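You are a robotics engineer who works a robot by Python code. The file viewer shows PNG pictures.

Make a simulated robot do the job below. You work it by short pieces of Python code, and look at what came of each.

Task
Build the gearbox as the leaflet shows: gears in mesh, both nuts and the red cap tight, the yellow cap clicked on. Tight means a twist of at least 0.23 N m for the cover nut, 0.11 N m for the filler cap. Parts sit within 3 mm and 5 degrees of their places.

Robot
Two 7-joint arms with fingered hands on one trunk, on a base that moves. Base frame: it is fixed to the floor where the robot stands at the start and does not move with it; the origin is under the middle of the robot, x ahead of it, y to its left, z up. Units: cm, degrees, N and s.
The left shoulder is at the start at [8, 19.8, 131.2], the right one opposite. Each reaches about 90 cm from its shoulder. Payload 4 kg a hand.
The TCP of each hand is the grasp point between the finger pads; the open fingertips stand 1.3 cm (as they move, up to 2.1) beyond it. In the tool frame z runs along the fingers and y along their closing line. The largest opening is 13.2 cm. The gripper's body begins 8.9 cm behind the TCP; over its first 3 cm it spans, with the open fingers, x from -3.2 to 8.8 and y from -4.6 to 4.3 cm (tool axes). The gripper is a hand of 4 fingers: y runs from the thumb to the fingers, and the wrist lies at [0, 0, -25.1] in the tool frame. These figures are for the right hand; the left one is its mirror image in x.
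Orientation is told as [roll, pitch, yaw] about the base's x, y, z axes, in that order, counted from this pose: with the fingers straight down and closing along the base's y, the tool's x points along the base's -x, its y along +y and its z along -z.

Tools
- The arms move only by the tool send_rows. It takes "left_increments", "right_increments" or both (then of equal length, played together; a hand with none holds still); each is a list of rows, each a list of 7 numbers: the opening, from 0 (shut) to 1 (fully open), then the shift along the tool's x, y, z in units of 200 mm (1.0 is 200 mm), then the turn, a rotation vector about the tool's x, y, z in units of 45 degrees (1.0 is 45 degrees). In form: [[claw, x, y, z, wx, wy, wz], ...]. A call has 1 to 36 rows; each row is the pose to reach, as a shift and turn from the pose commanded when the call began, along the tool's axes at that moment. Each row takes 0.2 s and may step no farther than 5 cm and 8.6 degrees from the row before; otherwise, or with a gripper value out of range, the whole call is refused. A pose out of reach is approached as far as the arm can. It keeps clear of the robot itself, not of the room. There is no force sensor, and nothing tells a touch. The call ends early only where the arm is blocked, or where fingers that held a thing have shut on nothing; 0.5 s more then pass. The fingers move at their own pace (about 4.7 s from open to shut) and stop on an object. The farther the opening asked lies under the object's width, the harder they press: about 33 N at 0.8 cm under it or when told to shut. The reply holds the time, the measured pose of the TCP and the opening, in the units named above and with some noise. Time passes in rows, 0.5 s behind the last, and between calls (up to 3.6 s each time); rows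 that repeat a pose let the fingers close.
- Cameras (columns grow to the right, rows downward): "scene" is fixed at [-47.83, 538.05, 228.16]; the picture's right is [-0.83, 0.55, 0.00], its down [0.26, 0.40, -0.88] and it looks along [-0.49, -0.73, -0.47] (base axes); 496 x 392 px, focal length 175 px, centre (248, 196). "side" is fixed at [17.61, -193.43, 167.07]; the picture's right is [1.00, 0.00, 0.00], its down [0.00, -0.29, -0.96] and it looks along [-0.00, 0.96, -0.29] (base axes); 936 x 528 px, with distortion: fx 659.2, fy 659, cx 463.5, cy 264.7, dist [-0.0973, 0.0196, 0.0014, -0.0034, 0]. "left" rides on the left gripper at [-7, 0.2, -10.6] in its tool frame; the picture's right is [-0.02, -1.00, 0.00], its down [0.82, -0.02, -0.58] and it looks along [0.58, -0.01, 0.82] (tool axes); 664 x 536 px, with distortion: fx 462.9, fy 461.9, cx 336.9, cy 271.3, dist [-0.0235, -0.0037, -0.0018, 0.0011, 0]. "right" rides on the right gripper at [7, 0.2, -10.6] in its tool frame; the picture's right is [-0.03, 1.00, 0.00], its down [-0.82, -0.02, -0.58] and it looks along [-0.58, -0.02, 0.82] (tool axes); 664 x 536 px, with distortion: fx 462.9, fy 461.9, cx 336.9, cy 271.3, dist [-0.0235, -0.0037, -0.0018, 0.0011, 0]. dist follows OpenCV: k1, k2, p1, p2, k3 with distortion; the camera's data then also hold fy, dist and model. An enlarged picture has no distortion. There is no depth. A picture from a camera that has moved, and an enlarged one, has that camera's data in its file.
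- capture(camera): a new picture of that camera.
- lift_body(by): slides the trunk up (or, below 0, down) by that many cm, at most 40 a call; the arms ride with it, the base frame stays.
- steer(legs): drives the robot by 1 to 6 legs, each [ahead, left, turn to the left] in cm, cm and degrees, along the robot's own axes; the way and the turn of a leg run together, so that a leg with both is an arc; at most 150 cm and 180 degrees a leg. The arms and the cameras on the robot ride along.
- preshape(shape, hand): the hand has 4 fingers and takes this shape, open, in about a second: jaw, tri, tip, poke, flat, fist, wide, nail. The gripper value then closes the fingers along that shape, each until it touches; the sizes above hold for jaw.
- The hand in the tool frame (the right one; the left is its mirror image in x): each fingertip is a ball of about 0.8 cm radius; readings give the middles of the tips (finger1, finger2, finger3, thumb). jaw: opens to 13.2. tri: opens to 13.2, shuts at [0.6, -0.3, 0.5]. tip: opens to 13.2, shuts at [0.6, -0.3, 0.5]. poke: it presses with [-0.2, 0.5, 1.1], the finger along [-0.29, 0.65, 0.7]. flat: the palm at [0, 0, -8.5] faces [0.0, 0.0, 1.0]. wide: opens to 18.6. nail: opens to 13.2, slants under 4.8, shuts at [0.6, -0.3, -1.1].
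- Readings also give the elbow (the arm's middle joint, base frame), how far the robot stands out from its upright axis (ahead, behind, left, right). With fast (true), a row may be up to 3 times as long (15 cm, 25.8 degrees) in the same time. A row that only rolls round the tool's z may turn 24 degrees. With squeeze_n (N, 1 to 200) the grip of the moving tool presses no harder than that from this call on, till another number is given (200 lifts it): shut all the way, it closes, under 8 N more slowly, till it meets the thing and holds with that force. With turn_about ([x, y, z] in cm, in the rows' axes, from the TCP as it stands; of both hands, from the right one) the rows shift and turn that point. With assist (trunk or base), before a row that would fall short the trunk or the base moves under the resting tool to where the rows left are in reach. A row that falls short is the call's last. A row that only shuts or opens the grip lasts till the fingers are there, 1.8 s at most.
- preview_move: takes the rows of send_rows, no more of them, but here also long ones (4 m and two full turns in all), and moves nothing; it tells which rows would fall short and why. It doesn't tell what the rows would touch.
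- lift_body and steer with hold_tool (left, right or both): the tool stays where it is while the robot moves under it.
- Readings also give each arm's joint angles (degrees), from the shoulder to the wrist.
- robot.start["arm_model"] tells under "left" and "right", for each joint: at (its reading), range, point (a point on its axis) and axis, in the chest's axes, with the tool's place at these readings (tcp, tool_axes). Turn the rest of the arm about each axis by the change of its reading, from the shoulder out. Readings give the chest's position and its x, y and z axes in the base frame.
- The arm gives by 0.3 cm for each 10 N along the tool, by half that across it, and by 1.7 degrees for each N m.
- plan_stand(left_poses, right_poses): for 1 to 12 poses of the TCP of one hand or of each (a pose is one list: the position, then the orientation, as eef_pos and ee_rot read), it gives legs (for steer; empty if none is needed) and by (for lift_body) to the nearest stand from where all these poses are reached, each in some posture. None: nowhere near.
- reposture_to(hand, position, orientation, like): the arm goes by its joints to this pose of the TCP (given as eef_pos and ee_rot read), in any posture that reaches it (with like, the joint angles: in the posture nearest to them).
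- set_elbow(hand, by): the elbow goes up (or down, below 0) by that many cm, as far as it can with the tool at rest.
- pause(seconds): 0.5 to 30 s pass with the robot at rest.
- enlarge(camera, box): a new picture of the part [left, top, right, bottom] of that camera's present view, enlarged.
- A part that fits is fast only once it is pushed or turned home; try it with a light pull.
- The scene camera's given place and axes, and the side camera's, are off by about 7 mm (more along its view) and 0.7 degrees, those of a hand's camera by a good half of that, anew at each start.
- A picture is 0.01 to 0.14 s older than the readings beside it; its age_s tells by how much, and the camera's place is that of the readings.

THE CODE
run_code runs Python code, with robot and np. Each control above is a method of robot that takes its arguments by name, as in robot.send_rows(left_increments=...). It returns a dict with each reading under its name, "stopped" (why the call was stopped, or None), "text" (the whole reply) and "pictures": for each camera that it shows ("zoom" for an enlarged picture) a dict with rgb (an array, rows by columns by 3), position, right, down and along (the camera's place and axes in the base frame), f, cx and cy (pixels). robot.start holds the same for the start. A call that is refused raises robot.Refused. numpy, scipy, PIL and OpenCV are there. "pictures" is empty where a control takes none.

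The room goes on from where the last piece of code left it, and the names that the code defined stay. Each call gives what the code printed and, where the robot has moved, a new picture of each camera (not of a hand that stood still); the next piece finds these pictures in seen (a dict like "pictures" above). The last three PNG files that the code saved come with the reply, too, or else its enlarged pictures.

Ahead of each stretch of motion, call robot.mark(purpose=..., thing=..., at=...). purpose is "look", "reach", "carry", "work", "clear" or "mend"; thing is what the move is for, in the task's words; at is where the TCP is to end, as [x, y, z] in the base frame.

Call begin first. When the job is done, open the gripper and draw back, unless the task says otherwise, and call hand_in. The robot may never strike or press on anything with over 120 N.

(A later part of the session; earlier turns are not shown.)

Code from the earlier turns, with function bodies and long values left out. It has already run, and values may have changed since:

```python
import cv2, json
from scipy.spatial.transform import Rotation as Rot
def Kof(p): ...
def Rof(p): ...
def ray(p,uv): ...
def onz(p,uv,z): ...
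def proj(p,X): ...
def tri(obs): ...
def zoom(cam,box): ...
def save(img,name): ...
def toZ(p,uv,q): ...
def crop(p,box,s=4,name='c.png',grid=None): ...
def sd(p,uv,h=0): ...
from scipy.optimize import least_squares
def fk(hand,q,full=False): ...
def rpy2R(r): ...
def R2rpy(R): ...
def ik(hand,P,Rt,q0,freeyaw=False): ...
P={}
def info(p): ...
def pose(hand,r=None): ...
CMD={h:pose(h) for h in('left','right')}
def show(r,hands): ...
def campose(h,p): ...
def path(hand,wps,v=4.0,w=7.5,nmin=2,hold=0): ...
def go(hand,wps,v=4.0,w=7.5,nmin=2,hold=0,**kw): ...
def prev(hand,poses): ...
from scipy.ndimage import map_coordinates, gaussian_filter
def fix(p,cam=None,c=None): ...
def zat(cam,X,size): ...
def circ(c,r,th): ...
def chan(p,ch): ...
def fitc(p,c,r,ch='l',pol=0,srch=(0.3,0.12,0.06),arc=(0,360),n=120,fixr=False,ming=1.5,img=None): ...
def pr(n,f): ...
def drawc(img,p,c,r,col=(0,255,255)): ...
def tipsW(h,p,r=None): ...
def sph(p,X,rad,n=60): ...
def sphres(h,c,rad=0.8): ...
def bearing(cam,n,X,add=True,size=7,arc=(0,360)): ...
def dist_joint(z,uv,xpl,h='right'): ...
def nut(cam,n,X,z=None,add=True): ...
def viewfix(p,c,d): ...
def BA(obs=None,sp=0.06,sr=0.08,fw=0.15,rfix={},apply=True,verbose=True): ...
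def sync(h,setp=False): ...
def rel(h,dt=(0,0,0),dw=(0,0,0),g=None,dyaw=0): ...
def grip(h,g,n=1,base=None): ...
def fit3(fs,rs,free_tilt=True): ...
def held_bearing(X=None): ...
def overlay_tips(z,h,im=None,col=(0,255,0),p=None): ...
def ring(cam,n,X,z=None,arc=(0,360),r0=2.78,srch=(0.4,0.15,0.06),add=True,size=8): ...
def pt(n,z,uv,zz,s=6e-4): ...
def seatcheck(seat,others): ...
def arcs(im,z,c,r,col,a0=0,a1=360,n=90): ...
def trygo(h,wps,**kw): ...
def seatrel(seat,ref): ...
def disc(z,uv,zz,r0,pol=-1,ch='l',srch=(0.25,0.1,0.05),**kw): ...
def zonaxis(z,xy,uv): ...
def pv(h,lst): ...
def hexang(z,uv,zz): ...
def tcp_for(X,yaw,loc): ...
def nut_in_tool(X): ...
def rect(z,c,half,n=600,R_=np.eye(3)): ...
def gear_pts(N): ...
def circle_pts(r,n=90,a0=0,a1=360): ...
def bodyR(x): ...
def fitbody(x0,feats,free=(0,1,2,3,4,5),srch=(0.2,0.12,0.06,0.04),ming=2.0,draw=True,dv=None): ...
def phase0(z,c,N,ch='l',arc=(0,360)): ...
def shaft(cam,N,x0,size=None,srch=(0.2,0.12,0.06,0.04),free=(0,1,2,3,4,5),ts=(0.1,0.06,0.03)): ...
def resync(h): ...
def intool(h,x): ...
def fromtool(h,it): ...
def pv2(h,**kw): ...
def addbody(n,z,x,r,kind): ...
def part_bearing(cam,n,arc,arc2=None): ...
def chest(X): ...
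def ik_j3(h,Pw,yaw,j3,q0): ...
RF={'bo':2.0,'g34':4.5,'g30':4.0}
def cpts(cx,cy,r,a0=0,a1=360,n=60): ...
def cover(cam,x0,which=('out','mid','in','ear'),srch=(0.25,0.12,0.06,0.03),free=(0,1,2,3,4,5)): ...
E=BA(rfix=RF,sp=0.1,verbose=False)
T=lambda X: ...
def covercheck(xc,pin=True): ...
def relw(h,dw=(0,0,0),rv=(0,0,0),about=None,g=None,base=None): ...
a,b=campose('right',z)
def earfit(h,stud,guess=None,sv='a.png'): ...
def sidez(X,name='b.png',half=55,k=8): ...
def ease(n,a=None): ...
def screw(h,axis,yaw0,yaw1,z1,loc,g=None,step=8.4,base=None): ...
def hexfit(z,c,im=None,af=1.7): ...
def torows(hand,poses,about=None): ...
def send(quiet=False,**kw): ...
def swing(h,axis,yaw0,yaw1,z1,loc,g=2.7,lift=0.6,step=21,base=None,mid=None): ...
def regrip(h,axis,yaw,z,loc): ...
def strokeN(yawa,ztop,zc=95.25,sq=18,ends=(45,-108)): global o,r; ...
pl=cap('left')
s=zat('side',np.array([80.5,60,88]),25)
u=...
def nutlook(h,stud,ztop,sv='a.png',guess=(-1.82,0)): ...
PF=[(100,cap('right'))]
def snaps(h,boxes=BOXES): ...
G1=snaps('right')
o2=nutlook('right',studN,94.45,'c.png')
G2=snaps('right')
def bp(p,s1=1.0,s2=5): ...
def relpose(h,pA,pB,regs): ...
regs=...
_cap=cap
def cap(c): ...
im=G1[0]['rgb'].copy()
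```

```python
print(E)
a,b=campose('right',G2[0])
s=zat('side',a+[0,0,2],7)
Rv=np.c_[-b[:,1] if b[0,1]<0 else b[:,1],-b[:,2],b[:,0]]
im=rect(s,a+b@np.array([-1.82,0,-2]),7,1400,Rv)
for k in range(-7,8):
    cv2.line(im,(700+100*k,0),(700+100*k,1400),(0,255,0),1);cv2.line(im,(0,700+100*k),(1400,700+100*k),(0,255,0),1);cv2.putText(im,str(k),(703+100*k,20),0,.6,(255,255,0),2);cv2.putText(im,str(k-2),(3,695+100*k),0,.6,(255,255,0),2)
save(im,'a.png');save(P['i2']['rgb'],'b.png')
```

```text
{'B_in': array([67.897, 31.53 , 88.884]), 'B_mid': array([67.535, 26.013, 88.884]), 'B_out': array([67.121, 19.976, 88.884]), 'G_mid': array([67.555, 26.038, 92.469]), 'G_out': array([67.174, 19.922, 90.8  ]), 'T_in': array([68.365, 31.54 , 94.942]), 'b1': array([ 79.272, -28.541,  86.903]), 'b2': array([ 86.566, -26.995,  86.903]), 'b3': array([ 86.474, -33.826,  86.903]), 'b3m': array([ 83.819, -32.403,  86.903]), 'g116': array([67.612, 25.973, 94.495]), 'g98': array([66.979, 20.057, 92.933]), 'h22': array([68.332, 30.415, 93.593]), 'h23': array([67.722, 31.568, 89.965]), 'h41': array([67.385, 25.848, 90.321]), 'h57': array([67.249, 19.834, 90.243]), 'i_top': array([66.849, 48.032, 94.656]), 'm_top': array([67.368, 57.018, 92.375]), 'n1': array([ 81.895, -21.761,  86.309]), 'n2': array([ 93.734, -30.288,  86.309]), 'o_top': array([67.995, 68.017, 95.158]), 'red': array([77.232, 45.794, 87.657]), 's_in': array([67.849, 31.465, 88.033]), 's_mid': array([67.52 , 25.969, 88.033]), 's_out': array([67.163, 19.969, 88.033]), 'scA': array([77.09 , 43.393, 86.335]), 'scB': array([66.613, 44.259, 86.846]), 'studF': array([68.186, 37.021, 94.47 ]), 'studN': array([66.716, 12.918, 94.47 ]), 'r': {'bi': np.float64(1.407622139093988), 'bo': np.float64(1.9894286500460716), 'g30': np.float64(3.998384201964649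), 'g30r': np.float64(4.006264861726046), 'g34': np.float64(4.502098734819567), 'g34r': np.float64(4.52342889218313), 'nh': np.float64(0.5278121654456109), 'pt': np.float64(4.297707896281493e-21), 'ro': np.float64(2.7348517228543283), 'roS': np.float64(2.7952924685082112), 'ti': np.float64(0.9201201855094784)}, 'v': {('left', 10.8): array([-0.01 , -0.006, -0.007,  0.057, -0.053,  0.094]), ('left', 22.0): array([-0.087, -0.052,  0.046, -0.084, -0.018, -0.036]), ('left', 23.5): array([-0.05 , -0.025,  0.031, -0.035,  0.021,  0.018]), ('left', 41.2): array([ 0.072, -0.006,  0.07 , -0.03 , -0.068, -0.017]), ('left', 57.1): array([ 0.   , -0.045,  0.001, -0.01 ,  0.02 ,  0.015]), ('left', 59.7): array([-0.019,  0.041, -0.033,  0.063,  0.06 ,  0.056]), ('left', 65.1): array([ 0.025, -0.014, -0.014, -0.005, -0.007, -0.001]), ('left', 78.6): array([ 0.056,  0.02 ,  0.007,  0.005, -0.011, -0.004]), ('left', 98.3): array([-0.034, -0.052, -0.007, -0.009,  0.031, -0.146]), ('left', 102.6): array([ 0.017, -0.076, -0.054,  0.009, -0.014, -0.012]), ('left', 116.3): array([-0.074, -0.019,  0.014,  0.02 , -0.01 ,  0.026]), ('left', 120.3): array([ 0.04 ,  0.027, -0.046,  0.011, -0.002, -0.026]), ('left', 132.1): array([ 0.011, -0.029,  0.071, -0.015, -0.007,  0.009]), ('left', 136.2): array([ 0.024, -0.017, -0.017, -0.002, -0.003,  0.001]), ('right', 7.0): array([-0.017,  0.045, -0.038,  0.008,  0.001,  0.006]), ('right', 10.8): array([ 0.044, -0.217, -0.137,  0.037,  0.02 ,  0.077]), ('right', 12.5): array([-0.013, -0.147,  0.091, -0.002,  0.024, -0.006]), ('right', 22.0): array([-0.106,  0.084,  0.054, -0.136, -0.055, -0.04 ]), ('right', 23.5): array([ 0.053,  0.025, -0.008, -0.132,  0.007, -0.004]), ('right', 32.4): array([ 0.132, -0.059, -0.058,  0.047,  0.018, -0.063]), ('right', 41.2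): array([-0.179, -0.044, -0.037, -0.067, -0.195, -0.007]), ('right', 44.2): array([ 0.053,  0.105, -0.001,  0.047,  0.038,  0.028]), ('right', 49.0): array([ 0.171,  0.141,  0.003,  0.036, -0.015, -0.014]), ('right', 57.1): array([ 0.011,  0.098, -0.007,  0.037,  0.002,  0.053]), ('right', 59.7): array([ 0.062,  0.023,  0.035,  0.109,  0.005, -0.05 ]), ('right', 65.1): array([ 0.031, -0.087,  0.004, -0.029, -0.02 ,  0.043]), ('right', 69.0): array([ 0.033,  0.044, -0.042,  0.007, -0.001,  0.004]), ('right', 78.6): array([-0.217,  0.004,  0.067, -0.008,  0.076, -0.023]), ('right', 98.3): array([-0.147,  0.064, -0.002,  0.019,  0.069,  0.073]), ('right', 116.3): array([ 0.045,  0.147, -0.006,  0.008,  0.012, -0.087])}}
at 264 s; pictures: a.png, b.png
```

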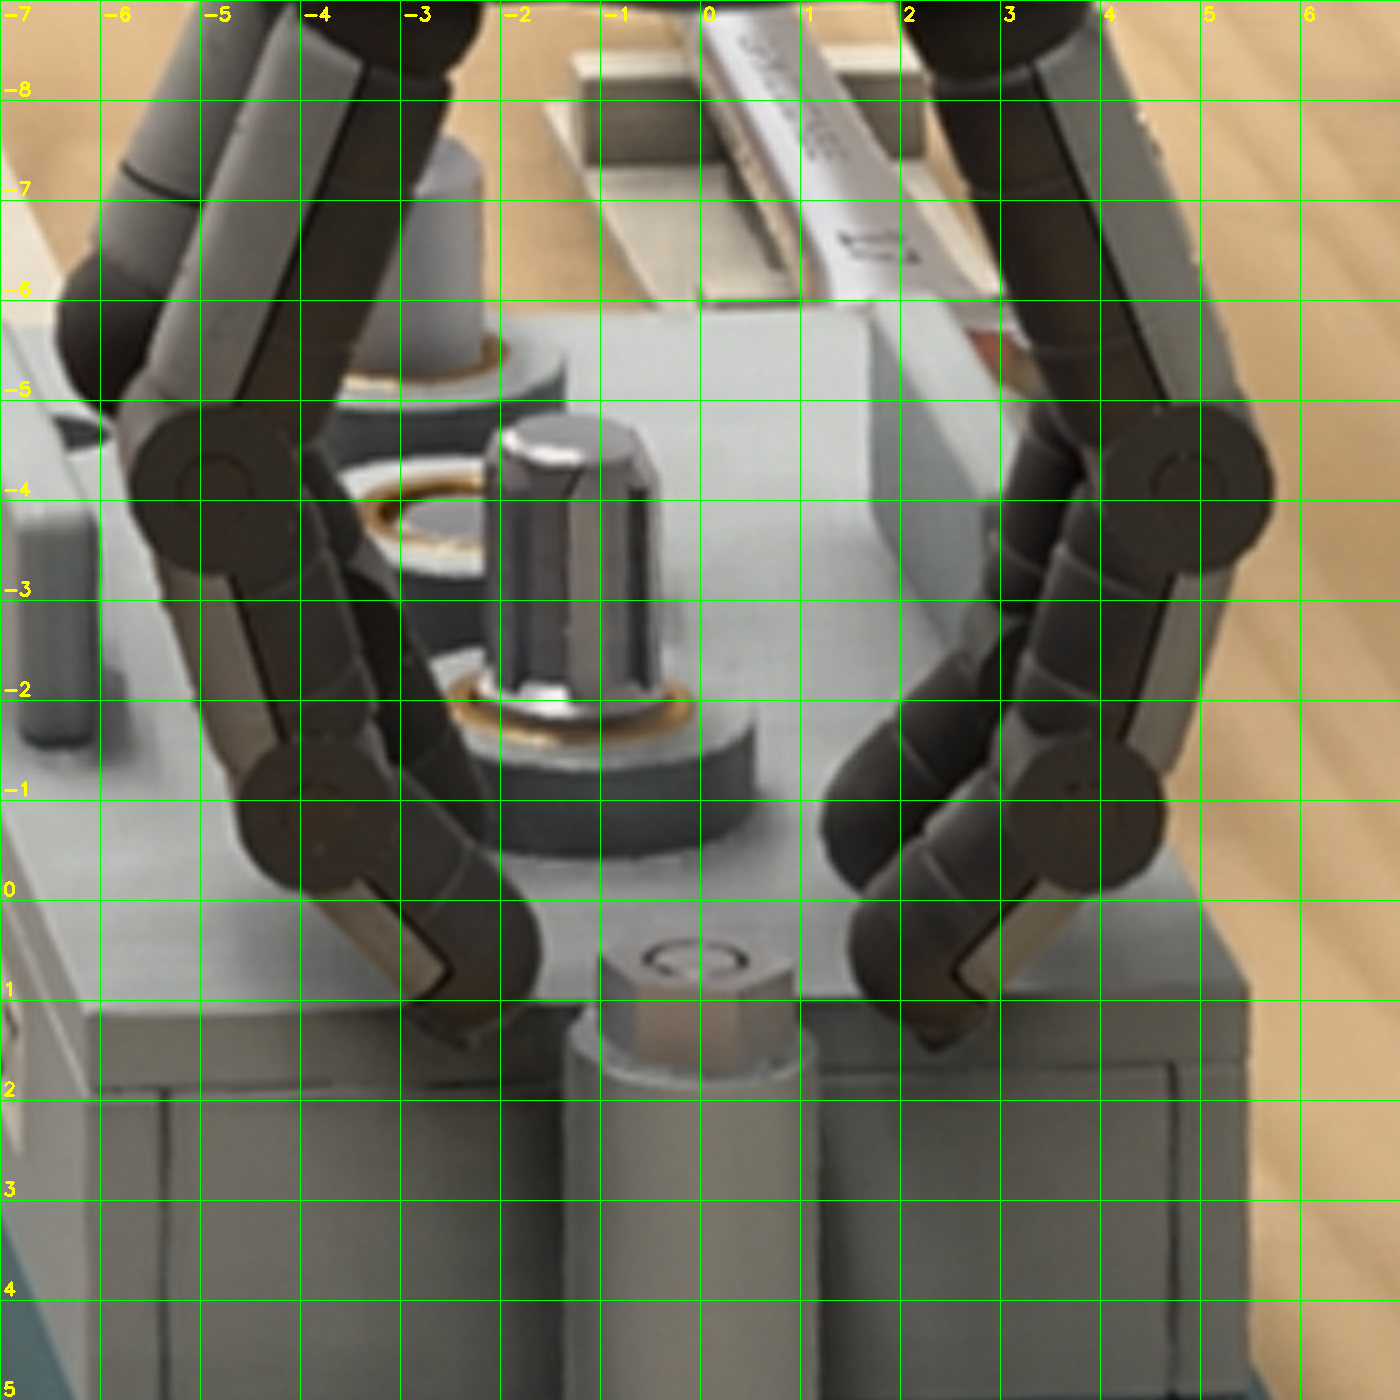

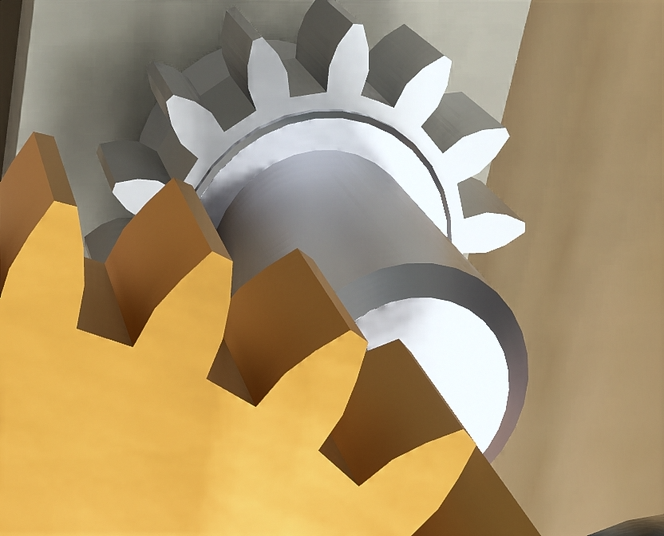

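```python
N2=np.array([81.89,-21.77,86.3]);ims=[]
for k in ['R2','R3','R5','n1_4','n1_6','n1_3']:
    im=rect(P[k],N2,10,660);cv2.putText(im,k,(5,25),0,1,(255,0,0),2)
    t=np.radians(76.4);ex=np.array([np.cos(t),np.sin(t)]);ey=np.array([-np.sin(t),np.cos(t)])
    for dx in(0,3.64,-3.64):
        for dy,rr in((2.15,.8),(-2.15,.8),(3.7,.8),(-3.7,.8)):
            w=ex*dx+ey*dy;cv2.circle(im,(int(330+33*w[0]),int(330-33*w[1])),int(33*rr),(0,255,0) if abs(dy)<3 else (255,255,0),1)
    ims.append(im)
save(np.vstack([np.hstack(ims[:3]),np.hstack(ims[3:])]),'a.png');save(zat('side',N2,7)['rgb'],'b.png')
```

```text
at 264 s; pictures: a.png, b.png
```

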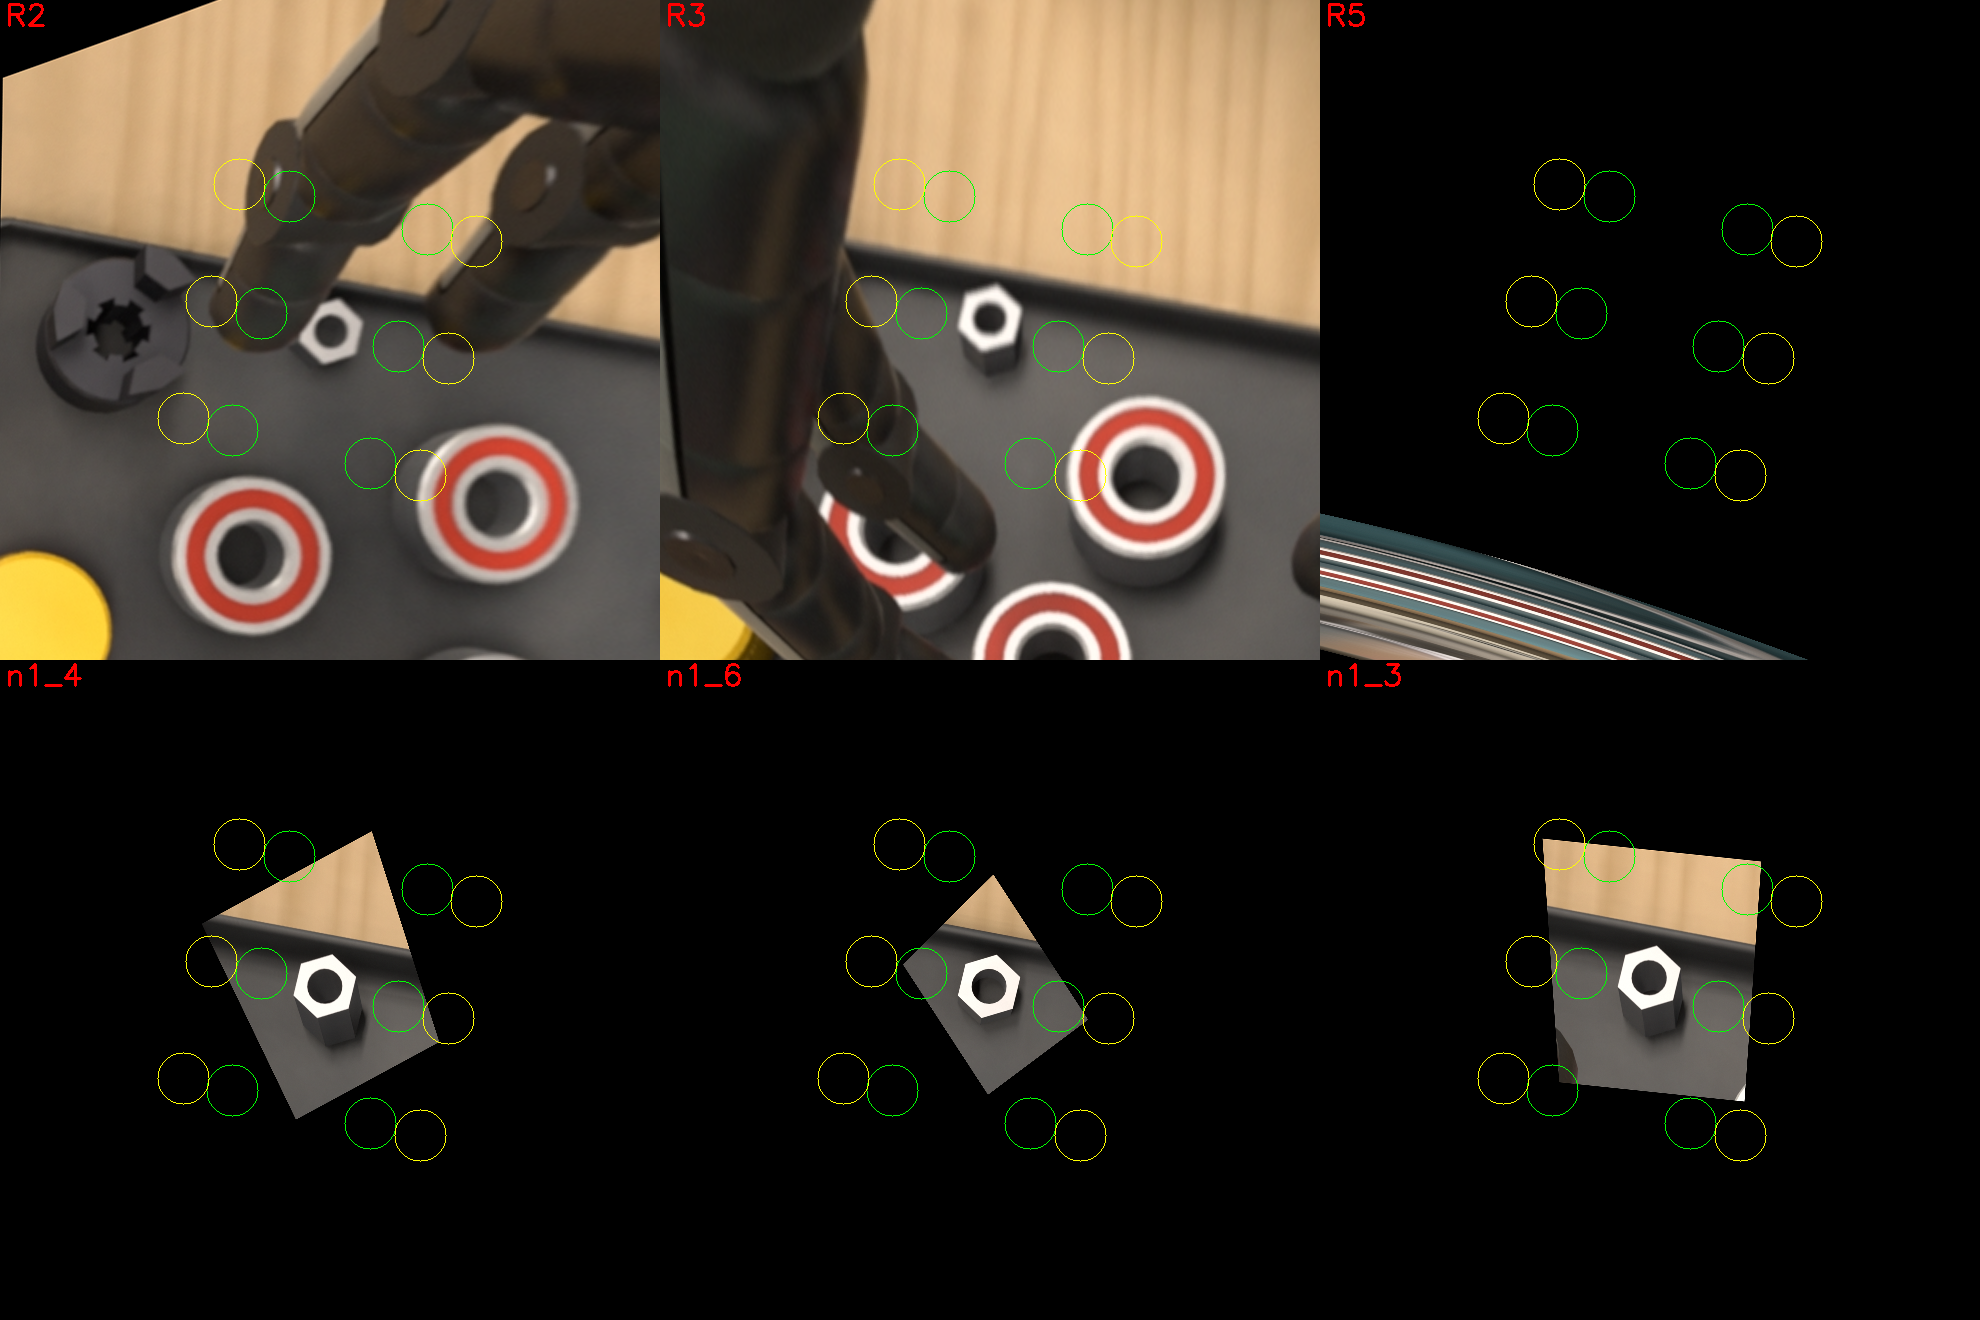

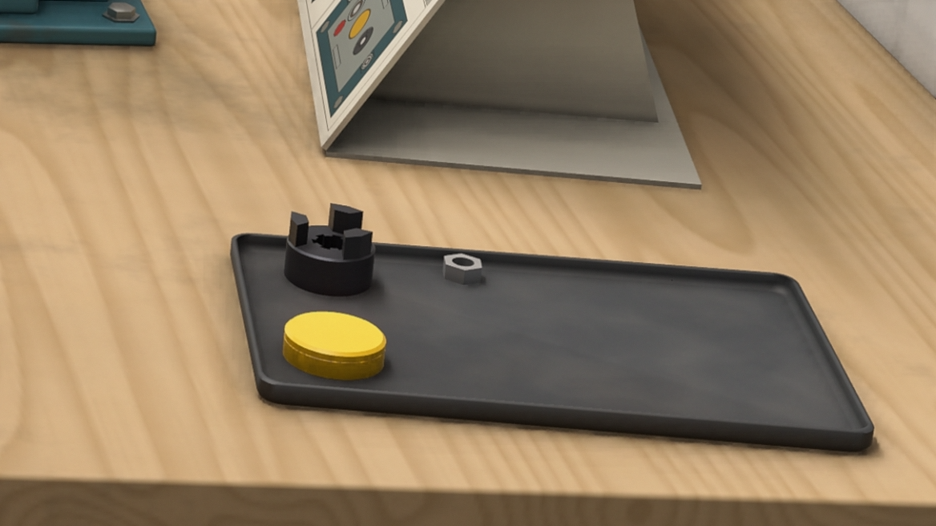

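```python
LN=np.array([1.8,0,0]);tg=tcp_for(N2,76.4,LN);tg[2]=90.8
robot.mark(purpose='reach',thing='second nut',at=[float(tg[0]),float(tg[1]),87.0])
r=trygo('right',[((67.1,11.5,97.0),-92,2.7),((72,-6,97.5),-15,2.7),((80,-17.5,94),55,2.5),(tg,76.4,2.5)],w=7.6)
z=zat('right',N2,6);im=z['rgb'].copy();f=fitc(z,N2,0.53,'l',1,srch=(0.3,0.1,0.04),img=im,ming=3);pr('n',f);a,b=campose('right',z);print(b.T@(f['c']-a),fit3([f],[.53],False)[0],hexfit(z,f['c'],im));save(im,'a.png')
P['coup5']=zat('right',[75.2,-22.2,87.5],9);save(P['coup5']['rgb'],'b.png')
```

```text
23 rows every row is in reach
right fingertips at the last pose, as now bent (base frame): [[79.5, -21.2, 90.2], [80.5, -17.8, 90.2], [84.8, -18.8, 90.2], [84.1, -22.3, 90.2]]
t 269.2 stopped None chest [28.82, 27.1, 141.82] [0.0026, -0.0005, 1.0]
right [82.18, -19.95, 90.8] [-0.2, 0.3, 76.2] w 2.6 q [26.2, 26.0, 29.4, 33.6, 145.4, 107.7, -50.4]
   cmd [ 82.313 -20.02   90.8  ] [ 0.   0.  76.4] tips [[1.84, 2.09, 0.58], [-1.8, 2.09, 0.51], [-1.8, -2.11, 0.48], [1.82, -2.14, 0.54]]
n [ 81.858 -21.767  86.3  ] r 0.529 rms 0.0015 n 120
[ 1.747 -0.195  4.559] [ 1.736 -0.197  4.588] 16.5
at 269 s; pictures: scene, right, side, a.png, b.png
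```

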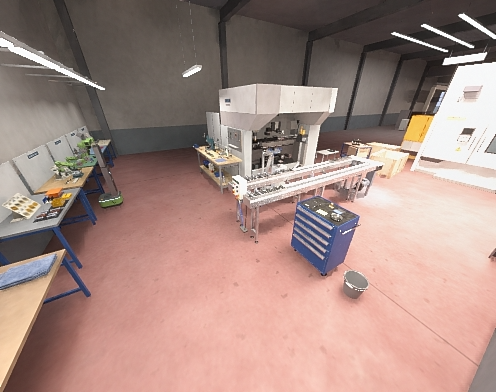

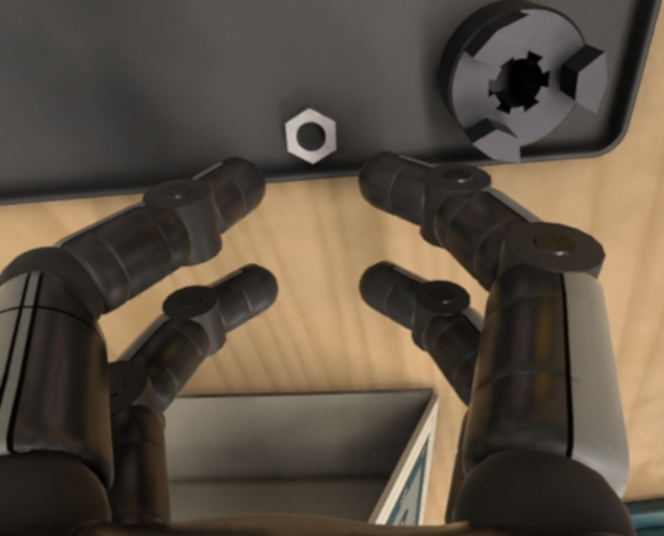

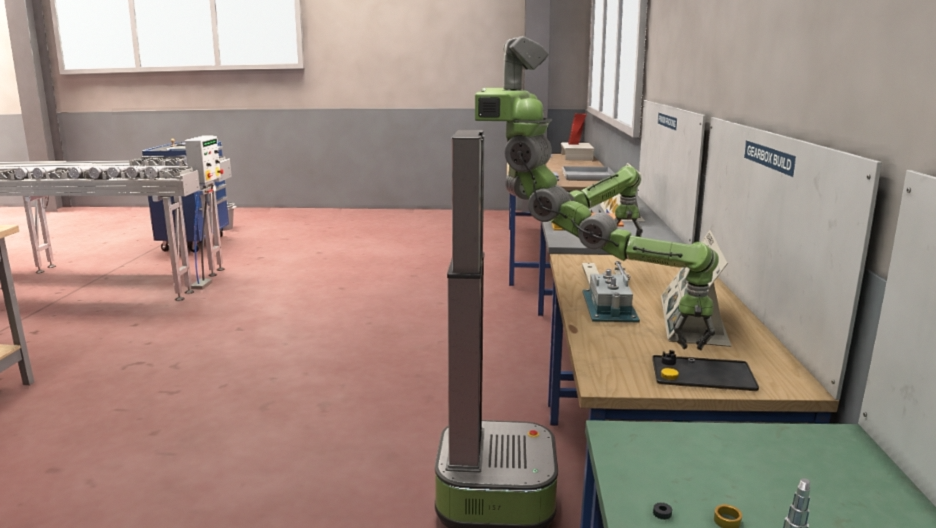

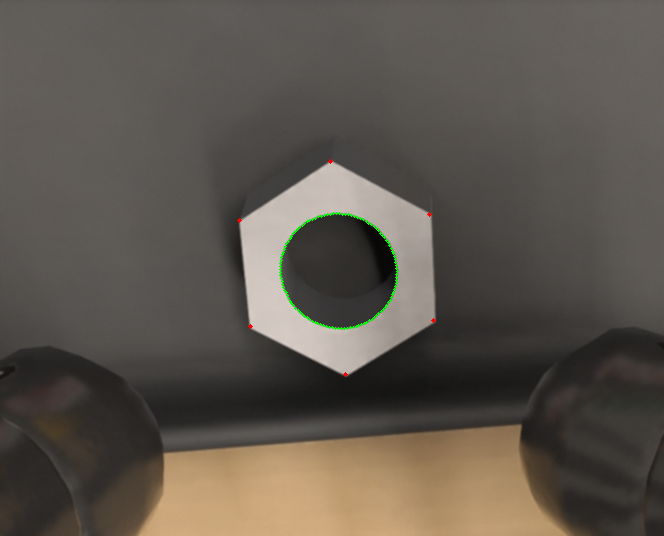

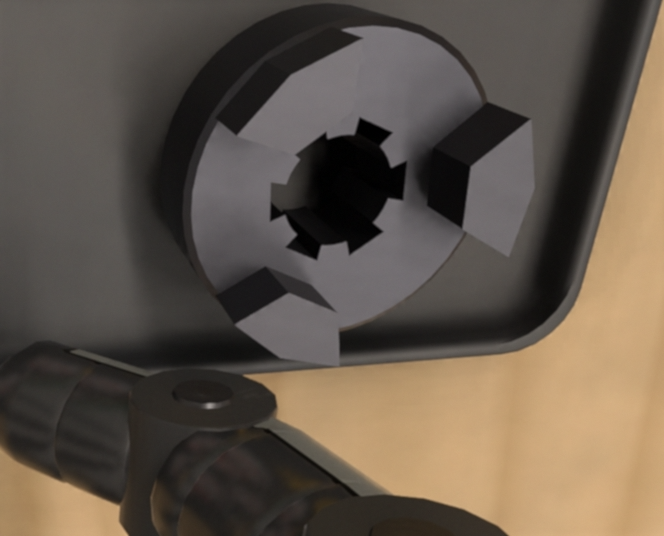

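```python
zc=P['coup5'];im=zc['rgb'].copy();pf=fix(zc)
def cfit(W):
    s=least_squares(lambda x:np.linalg.norm(W[:,:2]-x[:2],axis=1)-x[2],np.r_[W[:,:2].mean(0),2]);return s.x,s.fun.std()
top=np.array([(191,200),(197,155),(216,124),(200,262),(222,292),(380,26),(430,43),(470,78),(440,265),(400,300),(350,325)],float)
bot=np.array([(162,190),(170,130),(200,75),(250,27),(330,4),(170,230)],float)
print('bot',cfit(onz(pf,bot,85.5)))
for zz in(87.0,87.3,87.6): print(zz,cfit(onz(pf,top,zz)))
ft=fitc(zc,np.r_[cfit(onz(pf,top,87.3))[0][:2],87.3],2.0,'l',-1,srch=(0.08,0.04),img=im,ming=3);pr('top',ft)
fb=fitc(zc,np.r_[ft['c'][:2],85.5],2.0,'l',1,srch=(0.2,0.08,0.04),img=im,ming=1.5,arc=(-110,0));pr('bot',fb)
for uvb,uvt in(((487,101),(531,120)),((428,152),(469,166)),((217,302),(237,323)),((217,123),(237,134))):
    X=np.ravel(onz(pf,uvb,87.3));print(X,zonaxis(zc,X,uvt),b.T@(X-a))
print('in tool',b.T@(ft['c']-a));save(cv2.resize(im,None,fx=1.5,fy=1.5),'a.png')
```

```text
bot (array([ 75.023, -21.975,   2.139]), np.float64(0.00813856024726641))
87.0 (array([ 74.953, -21.893,   2.067]), np.float64(0.023026315542686752))
87.3 (array([ 75.042, -21.989,   2.026]), np.float64(0.022574395656421033))
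87.6 (array([ 75.13 , -22.086,   1.986]), np.float64(0.02212247577015703))
top [ 75.032 -21.984  87.3  ] r 2.033 rms 0.0025 n 65
bot [ 75.062 -22.007  85.5  ] r 2.128 rms 0.0022 n 105
[ 73.036 -22.621  87.3  ] (np.float64(88.57), np.float64(0.02)) [4.672 8.174 3.574]
[ 73.797 -22.171  87.3  ] (np.float64(88.51), np.float64(0.08)) [4.055 7.542 3.572]
[ 76.836 -20.846  87.3  ] (np.float64(88.32), np.float64(0.07)) [2.046 4.903 3.562]
[ 76.554 -23.317  87.3  ] (np.float64(88.29), np.float64(0.05)) [4.514 4.592 3.572]
in tool [3.58  6.386 3.569]
at 269 s; pictures: a.png
```

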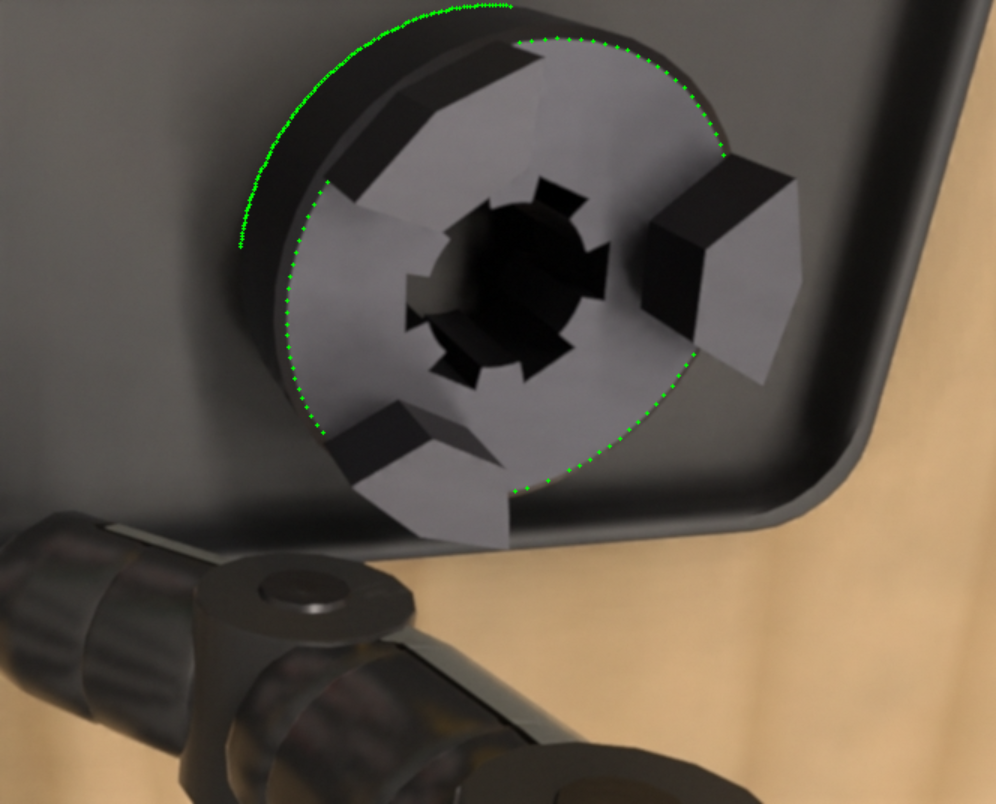

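```python
COUP=np.array([75.04,-21.99,87.3])
t1=rel('right',(-0.05,-0.19,1.8));t=rel('right',(-0.06,-0.195,3.95))
robot.mark(purpose='reach',thing='second nut',at=[float(x) for x in t[0]])
r=trygo('right',[t1,t],v=1.4)
z=zat('right',N2,6);im=z['rgb'].copy();f=fitc(z,N2,0.53,'l',1,srch=(0.3,0.1,0.04),img=im,ming=3);pr('n',f);a,b=campose('right',z);nt=fit3([f],[.53],False)[0];print(b.T@(f['c']-a),nt,hexfit(z,f['c'],im));save(im,'a.png')
```

```text
4 rows every row is in reach
right fingertips at the last pose, as now bent (base frame): [[80.0, -21.3, 86.3], [80.8, -17.8, 86.3], [84.9, -18.8, 86.3], [84.1, -22.3, 86.3]]
t 270.4 stopped None chest [28.8, 27.11, 141.82] [0.0025, -0.0004, 1.0]
right [82.5, -20.1, 86.81] [-0.1, 0.3, 76.2] w 2.6 q [26.0, 32.6, 19.5, 29.7, 150.0, 97.8, -45.6]
   cmd [ 82.517 -20.008  86.85 ] [ 0.   0.  76.4] tips [[1.84, 2.09, 0.58], [-1.8, 2.09, 0.51], [-1.8, -2.11, 0.48], [1.82, -2.14, 0.54]]
n [ 81.829 -21.757  86.3  ] r 0.528 rms 0.0016 n 120
[1.803 0.287 0.702] [1.784 0.285 0.743] 16.5
at 270 s; pictures: scene, right, side, a.png
```

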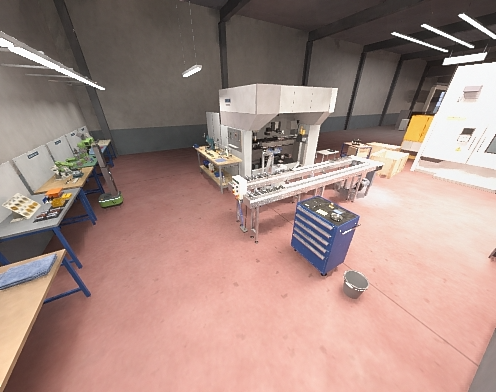

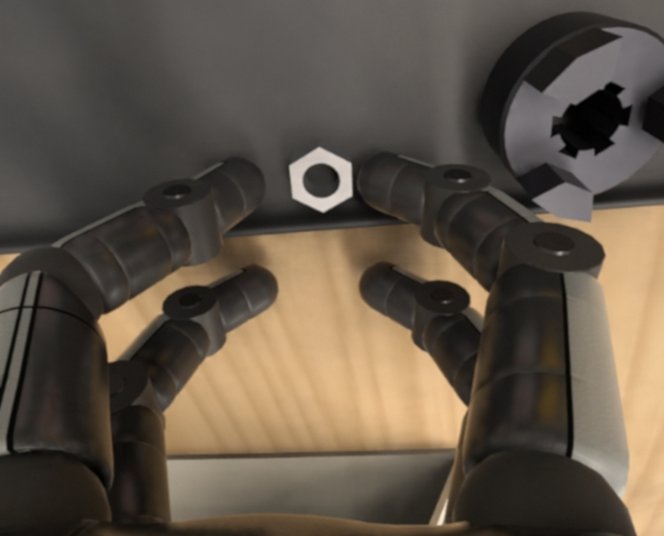

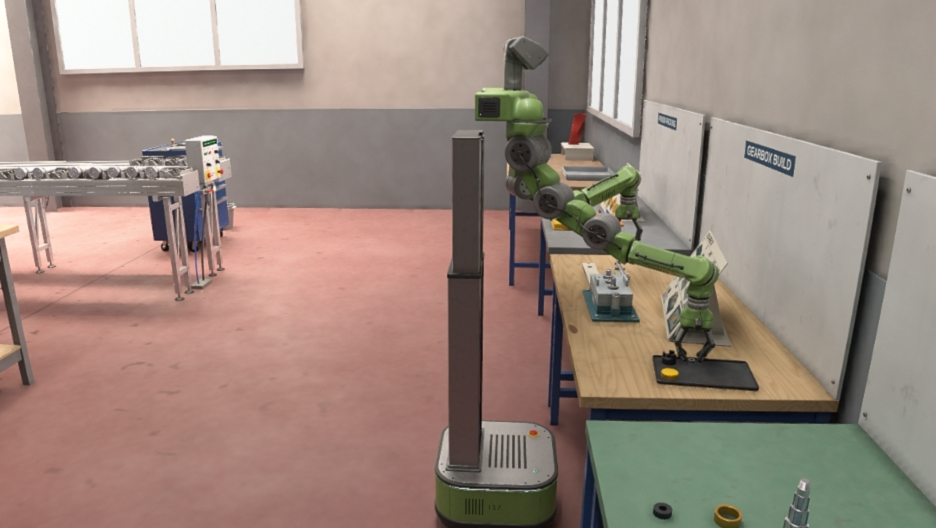

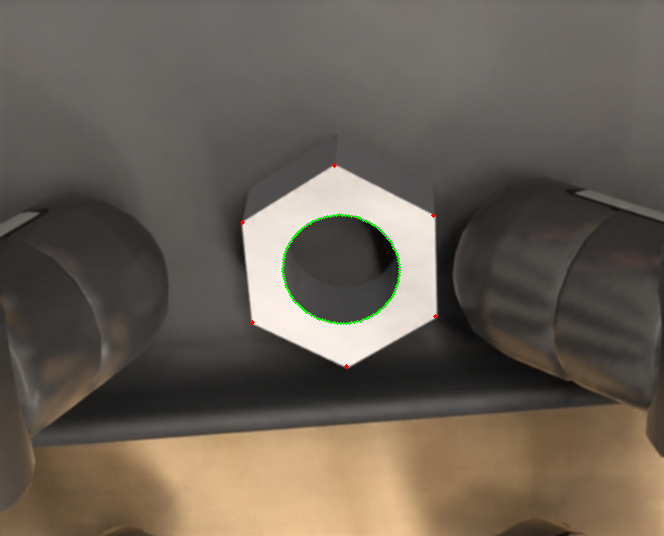

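```python
t=rel('right',(0,0.18,0.06));R_=CMD['right'][1]
pp=[(t[0],R_,2.5/13.2),(t[0],R_,0.)]+[(t[0]+[0,0,d],R_,0.) for d in(0.3,1.0,1.8,2.6,3.4)]
robot.mark(purpose='carry',thing='second nut',at=[70.0,37.6,96.0])
r=send(right=pp,squeeze_n=8)
a,b=campose('right',cap('right'));X=a+b@np.array([1.8,0.05,0.7]);z=zat('right',X,6);im=z['rgb'].copy();f=fitc(z,X,0.53,'l',1,srch=(0.3,0.1,0.04),img=im,ming=3);pr('n',f);NT=fit3([f],[.53],False)[0];print(NT,fit3([f],[.53],True),hexfit(z,f['c'],im));save(im,'a.png');sidez(X);
```

```text
t 273.5 stopped None chest [28.81, 27.11, 141.82] [0.0026, -0.0004, 1.0]
right [82.18, -20.06, 90.09] [-0.1, 0.3, 76.1] w 0.65 q [26.2, 27.2, 27.6, 33.3, 146.1, 106.3, -49.8]
   cmd [ 82.342 -19.966  90.19 ] [ 0.   0.  76.4] tips [[1.85, 0.8, 0.32], [-1.76, 0.66, 0.45], [-1.88, -0.44, 0.43], [1.72, -1.23, 0.39]]
n [ 81.494 -21.751  89.506] r 0.583 rms 0.0130 n 10
[ 2.379  0.317 -0.424] (array([  7.739,   0.994, -11.162]), array([  1757.045, -17170.459]), np.float64(1.3301842497258733e-06)) 54.5
at 273 s; pictures: scene, right, side, a.png, b.png
```

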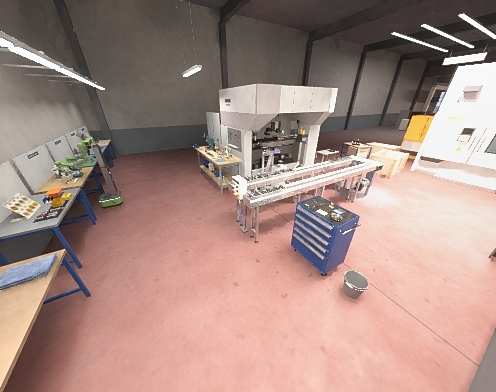

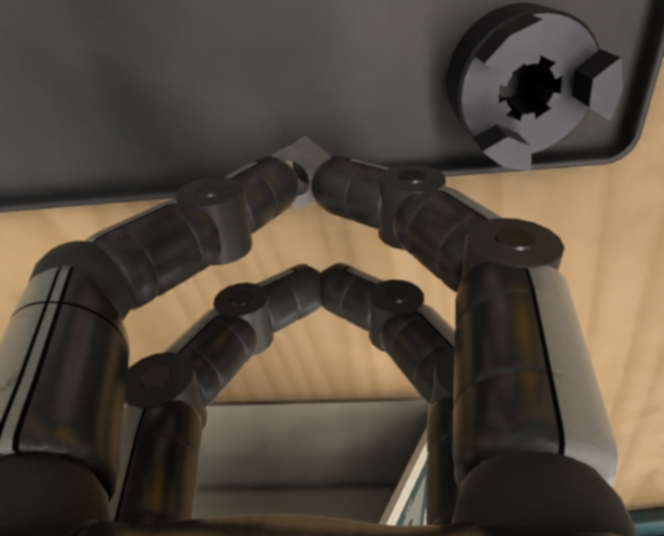

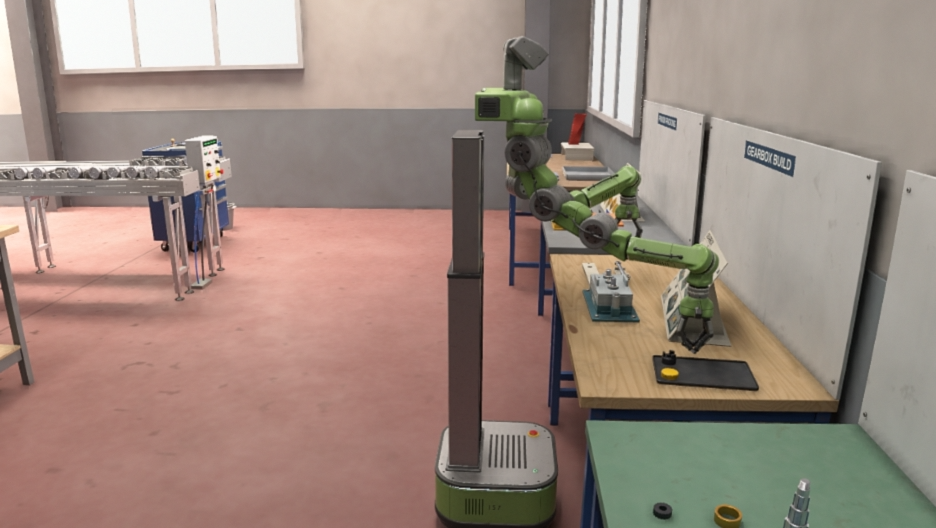

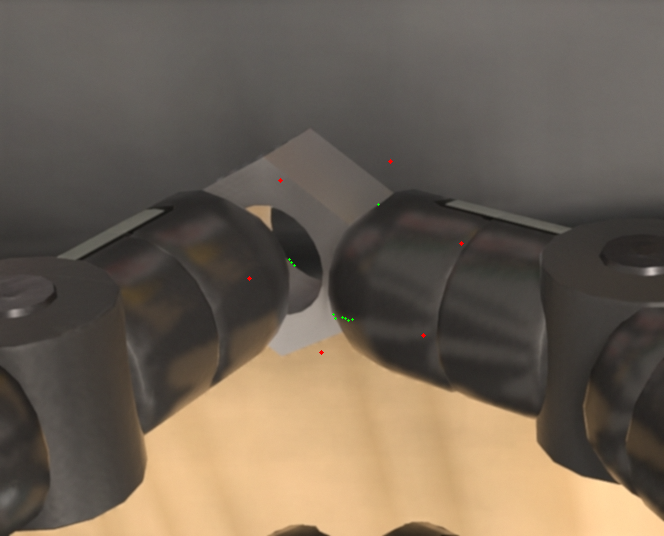

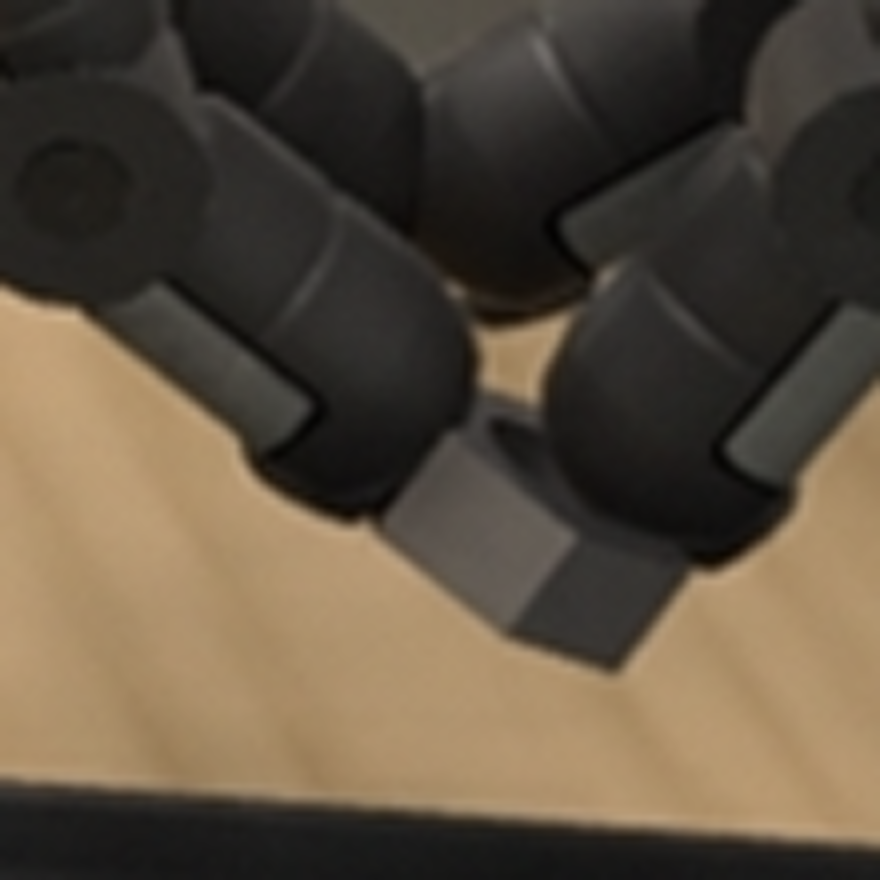

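```python
zg=t[0].copy();R_=CMD['right'][1]
robot.mark(purpose='mend',thing='second nut',at=[float(x) for x in zg+[0,0,0.5]])
pp=path('right',[(zg+[0,0,0.55],76.4,0)],v=0.9);pp+=grip('right',2.8,base=pp[-1])
r=send(right=pp,squeeze_n=5)
z=zat('right',N2,6);im=z['rgb'].copy();save(im,'a.png');sidez(N2);
```

```text
t 275.4 stopped None chest [28.82, 27.1, 141.82] [0.0027, -0.0005, 1.0]
right [82.37, -19.99, 87.36] [-0.2, 0.4, 76.2] w 2.69 q [26.1, 31.0, 21.2, 30.9, 149.2, 99.6, -46.5]
   cmd [ 82.342 -19.966  87.34 ] [ 0.   0.  76.4] tips [[1.76, 2.11, 0.51], [-1.8, 2.13, 0.49], [-1.79, -2.12, 0.54], [1.87, -2.2, 0.48]]
at 275 s; pictures: scene, right, side, a.png, b.png
```

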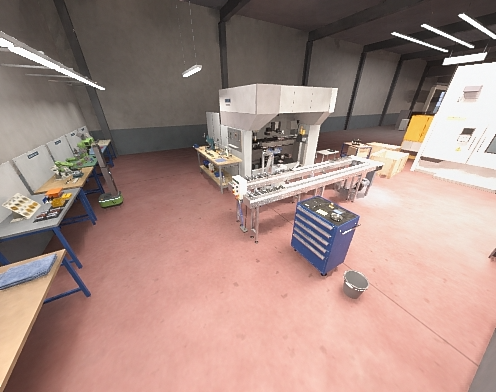

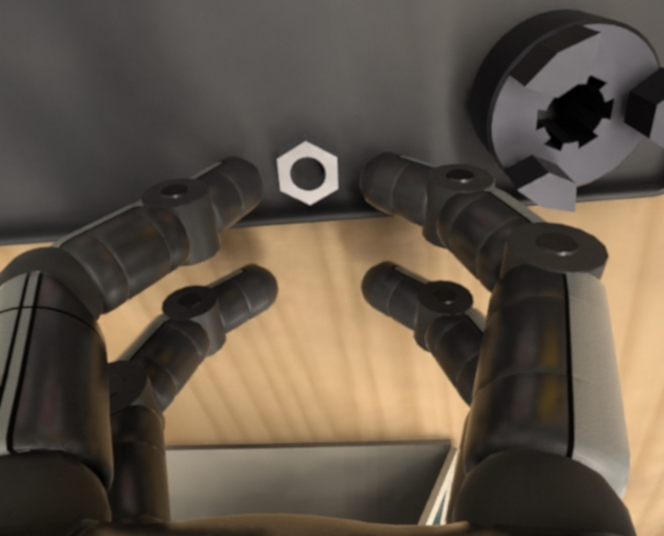

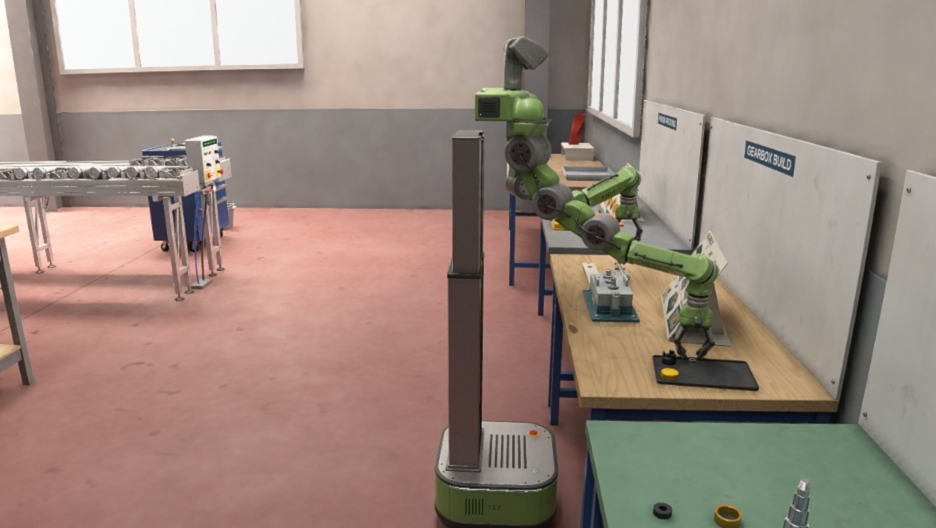

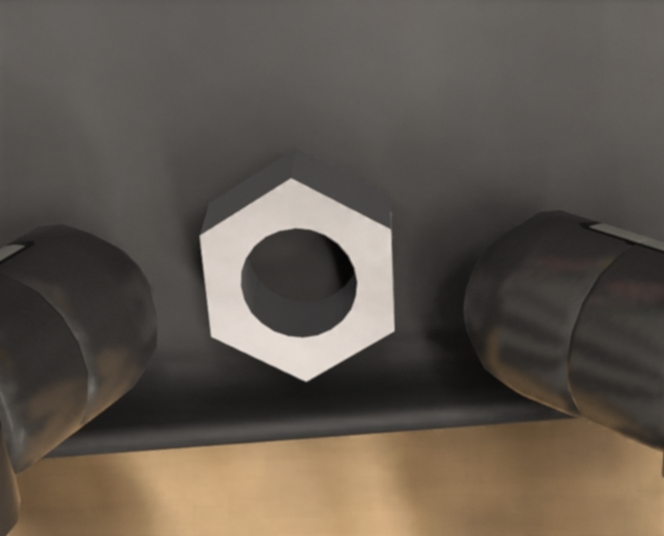

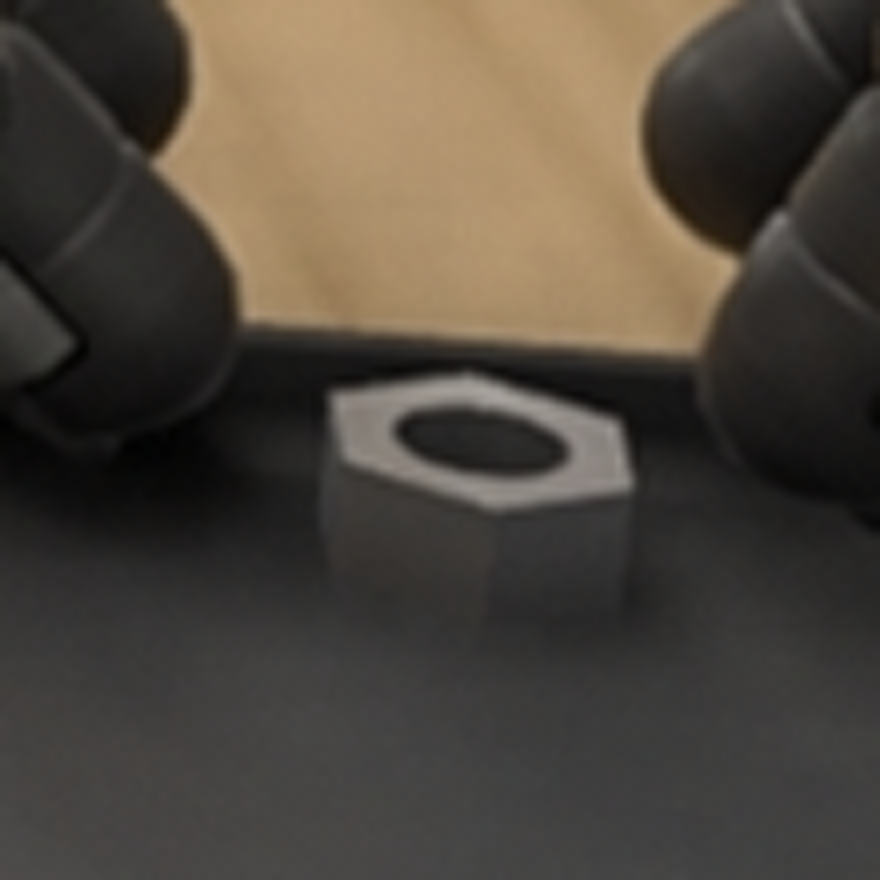

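```python
def nutT(h,X,sv='a.png'):
    z=zat(h,X,6);im=z['rgb'].copy();a,b=campose(h,z);pf=fix(z);I=gaussian_filter(z['rgb'].astype(float).mean(2),1);S=lambda X:(lambda U:map_coordinates(I,[U[:,1],U[:,0]],order=1,mode='nearest'))(proj(pf,X));th=np.radians(np.arange(0,360,8))
    c=max([np.array(X)+[dx,dy,0] for dx in np.arange(-.5,.51,.04) for dy in np.arange(-.5,.51,.04)],key=lambda c:np.mean(np.clip(S(circ(c,.57,th))-S(circ(c,.49,th)),-40,40)))
    f=fitc(z,c,0.53,'l',1,srch=(0.08,0.04),img=im,ming=2);pr('n',f);nt=fit3([f],[.53],False)[0];print('in tool',b.T@(f['c']-a),'by size',nt,'tilt',fit3([f],[.53],True)[1],'corner',hexfit(z,f['c'],im))
    if sv: save(im,sv)
    return nt,f
nt,f=nutT('right',N2)
t=rel('right',(nt[0]-1.8,nt[1]+0.05,0.72));R_=CMD['right'][1]
robot.mark(purpose='reach',thing='second nut',at=[float(x) for x in t[0]])
pp=path('right',[t],v=0.5);pp+=grip('right',0,base=pp[-1])
r=send(right=pp,squeeze_n=5);nt,f=nutT('right',f['c']);sidez(N2);
```

```text
n [ 82.235 -21.727  86.3  ] r 0.529 rms 0.0016 n 120
in tool [ 1.778 -0.121  1.255] by size [ 1.768 -0.123  1.277] tilt [-0.122  0.229] corner 16.5
t 277.8 stopped None chest [28.79, 27.13, 141.82] [0.0025, -0.0003, 1.0]
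right [82.39, -19.93, 86.85] [0.0, 0.3, 76.3] w 0.81 q [26.0, 32.2, 19.4, 30.1, 149.9, 97.8, -45.6]
   cmd [ 82.42  -19.952  86.62 ] [ 0.   0.  76.4] tips [[1.79, 1.55, 0.55], [-1.86, 0.72, 0.5], [-1.78, -0.6, 0.46], [1.72, -1.37, 0.52]]
n [ 81.884 -21.719  86.3  ] r 0.533 rms 0.0016 n 120
in tool [1.762 0.158 0.738] by size [1.797 0.163 0.661] tilt [-0.119  0.193] corner 16.5
at 278 s; pictures: scene, right, side, a.png, b.png
```

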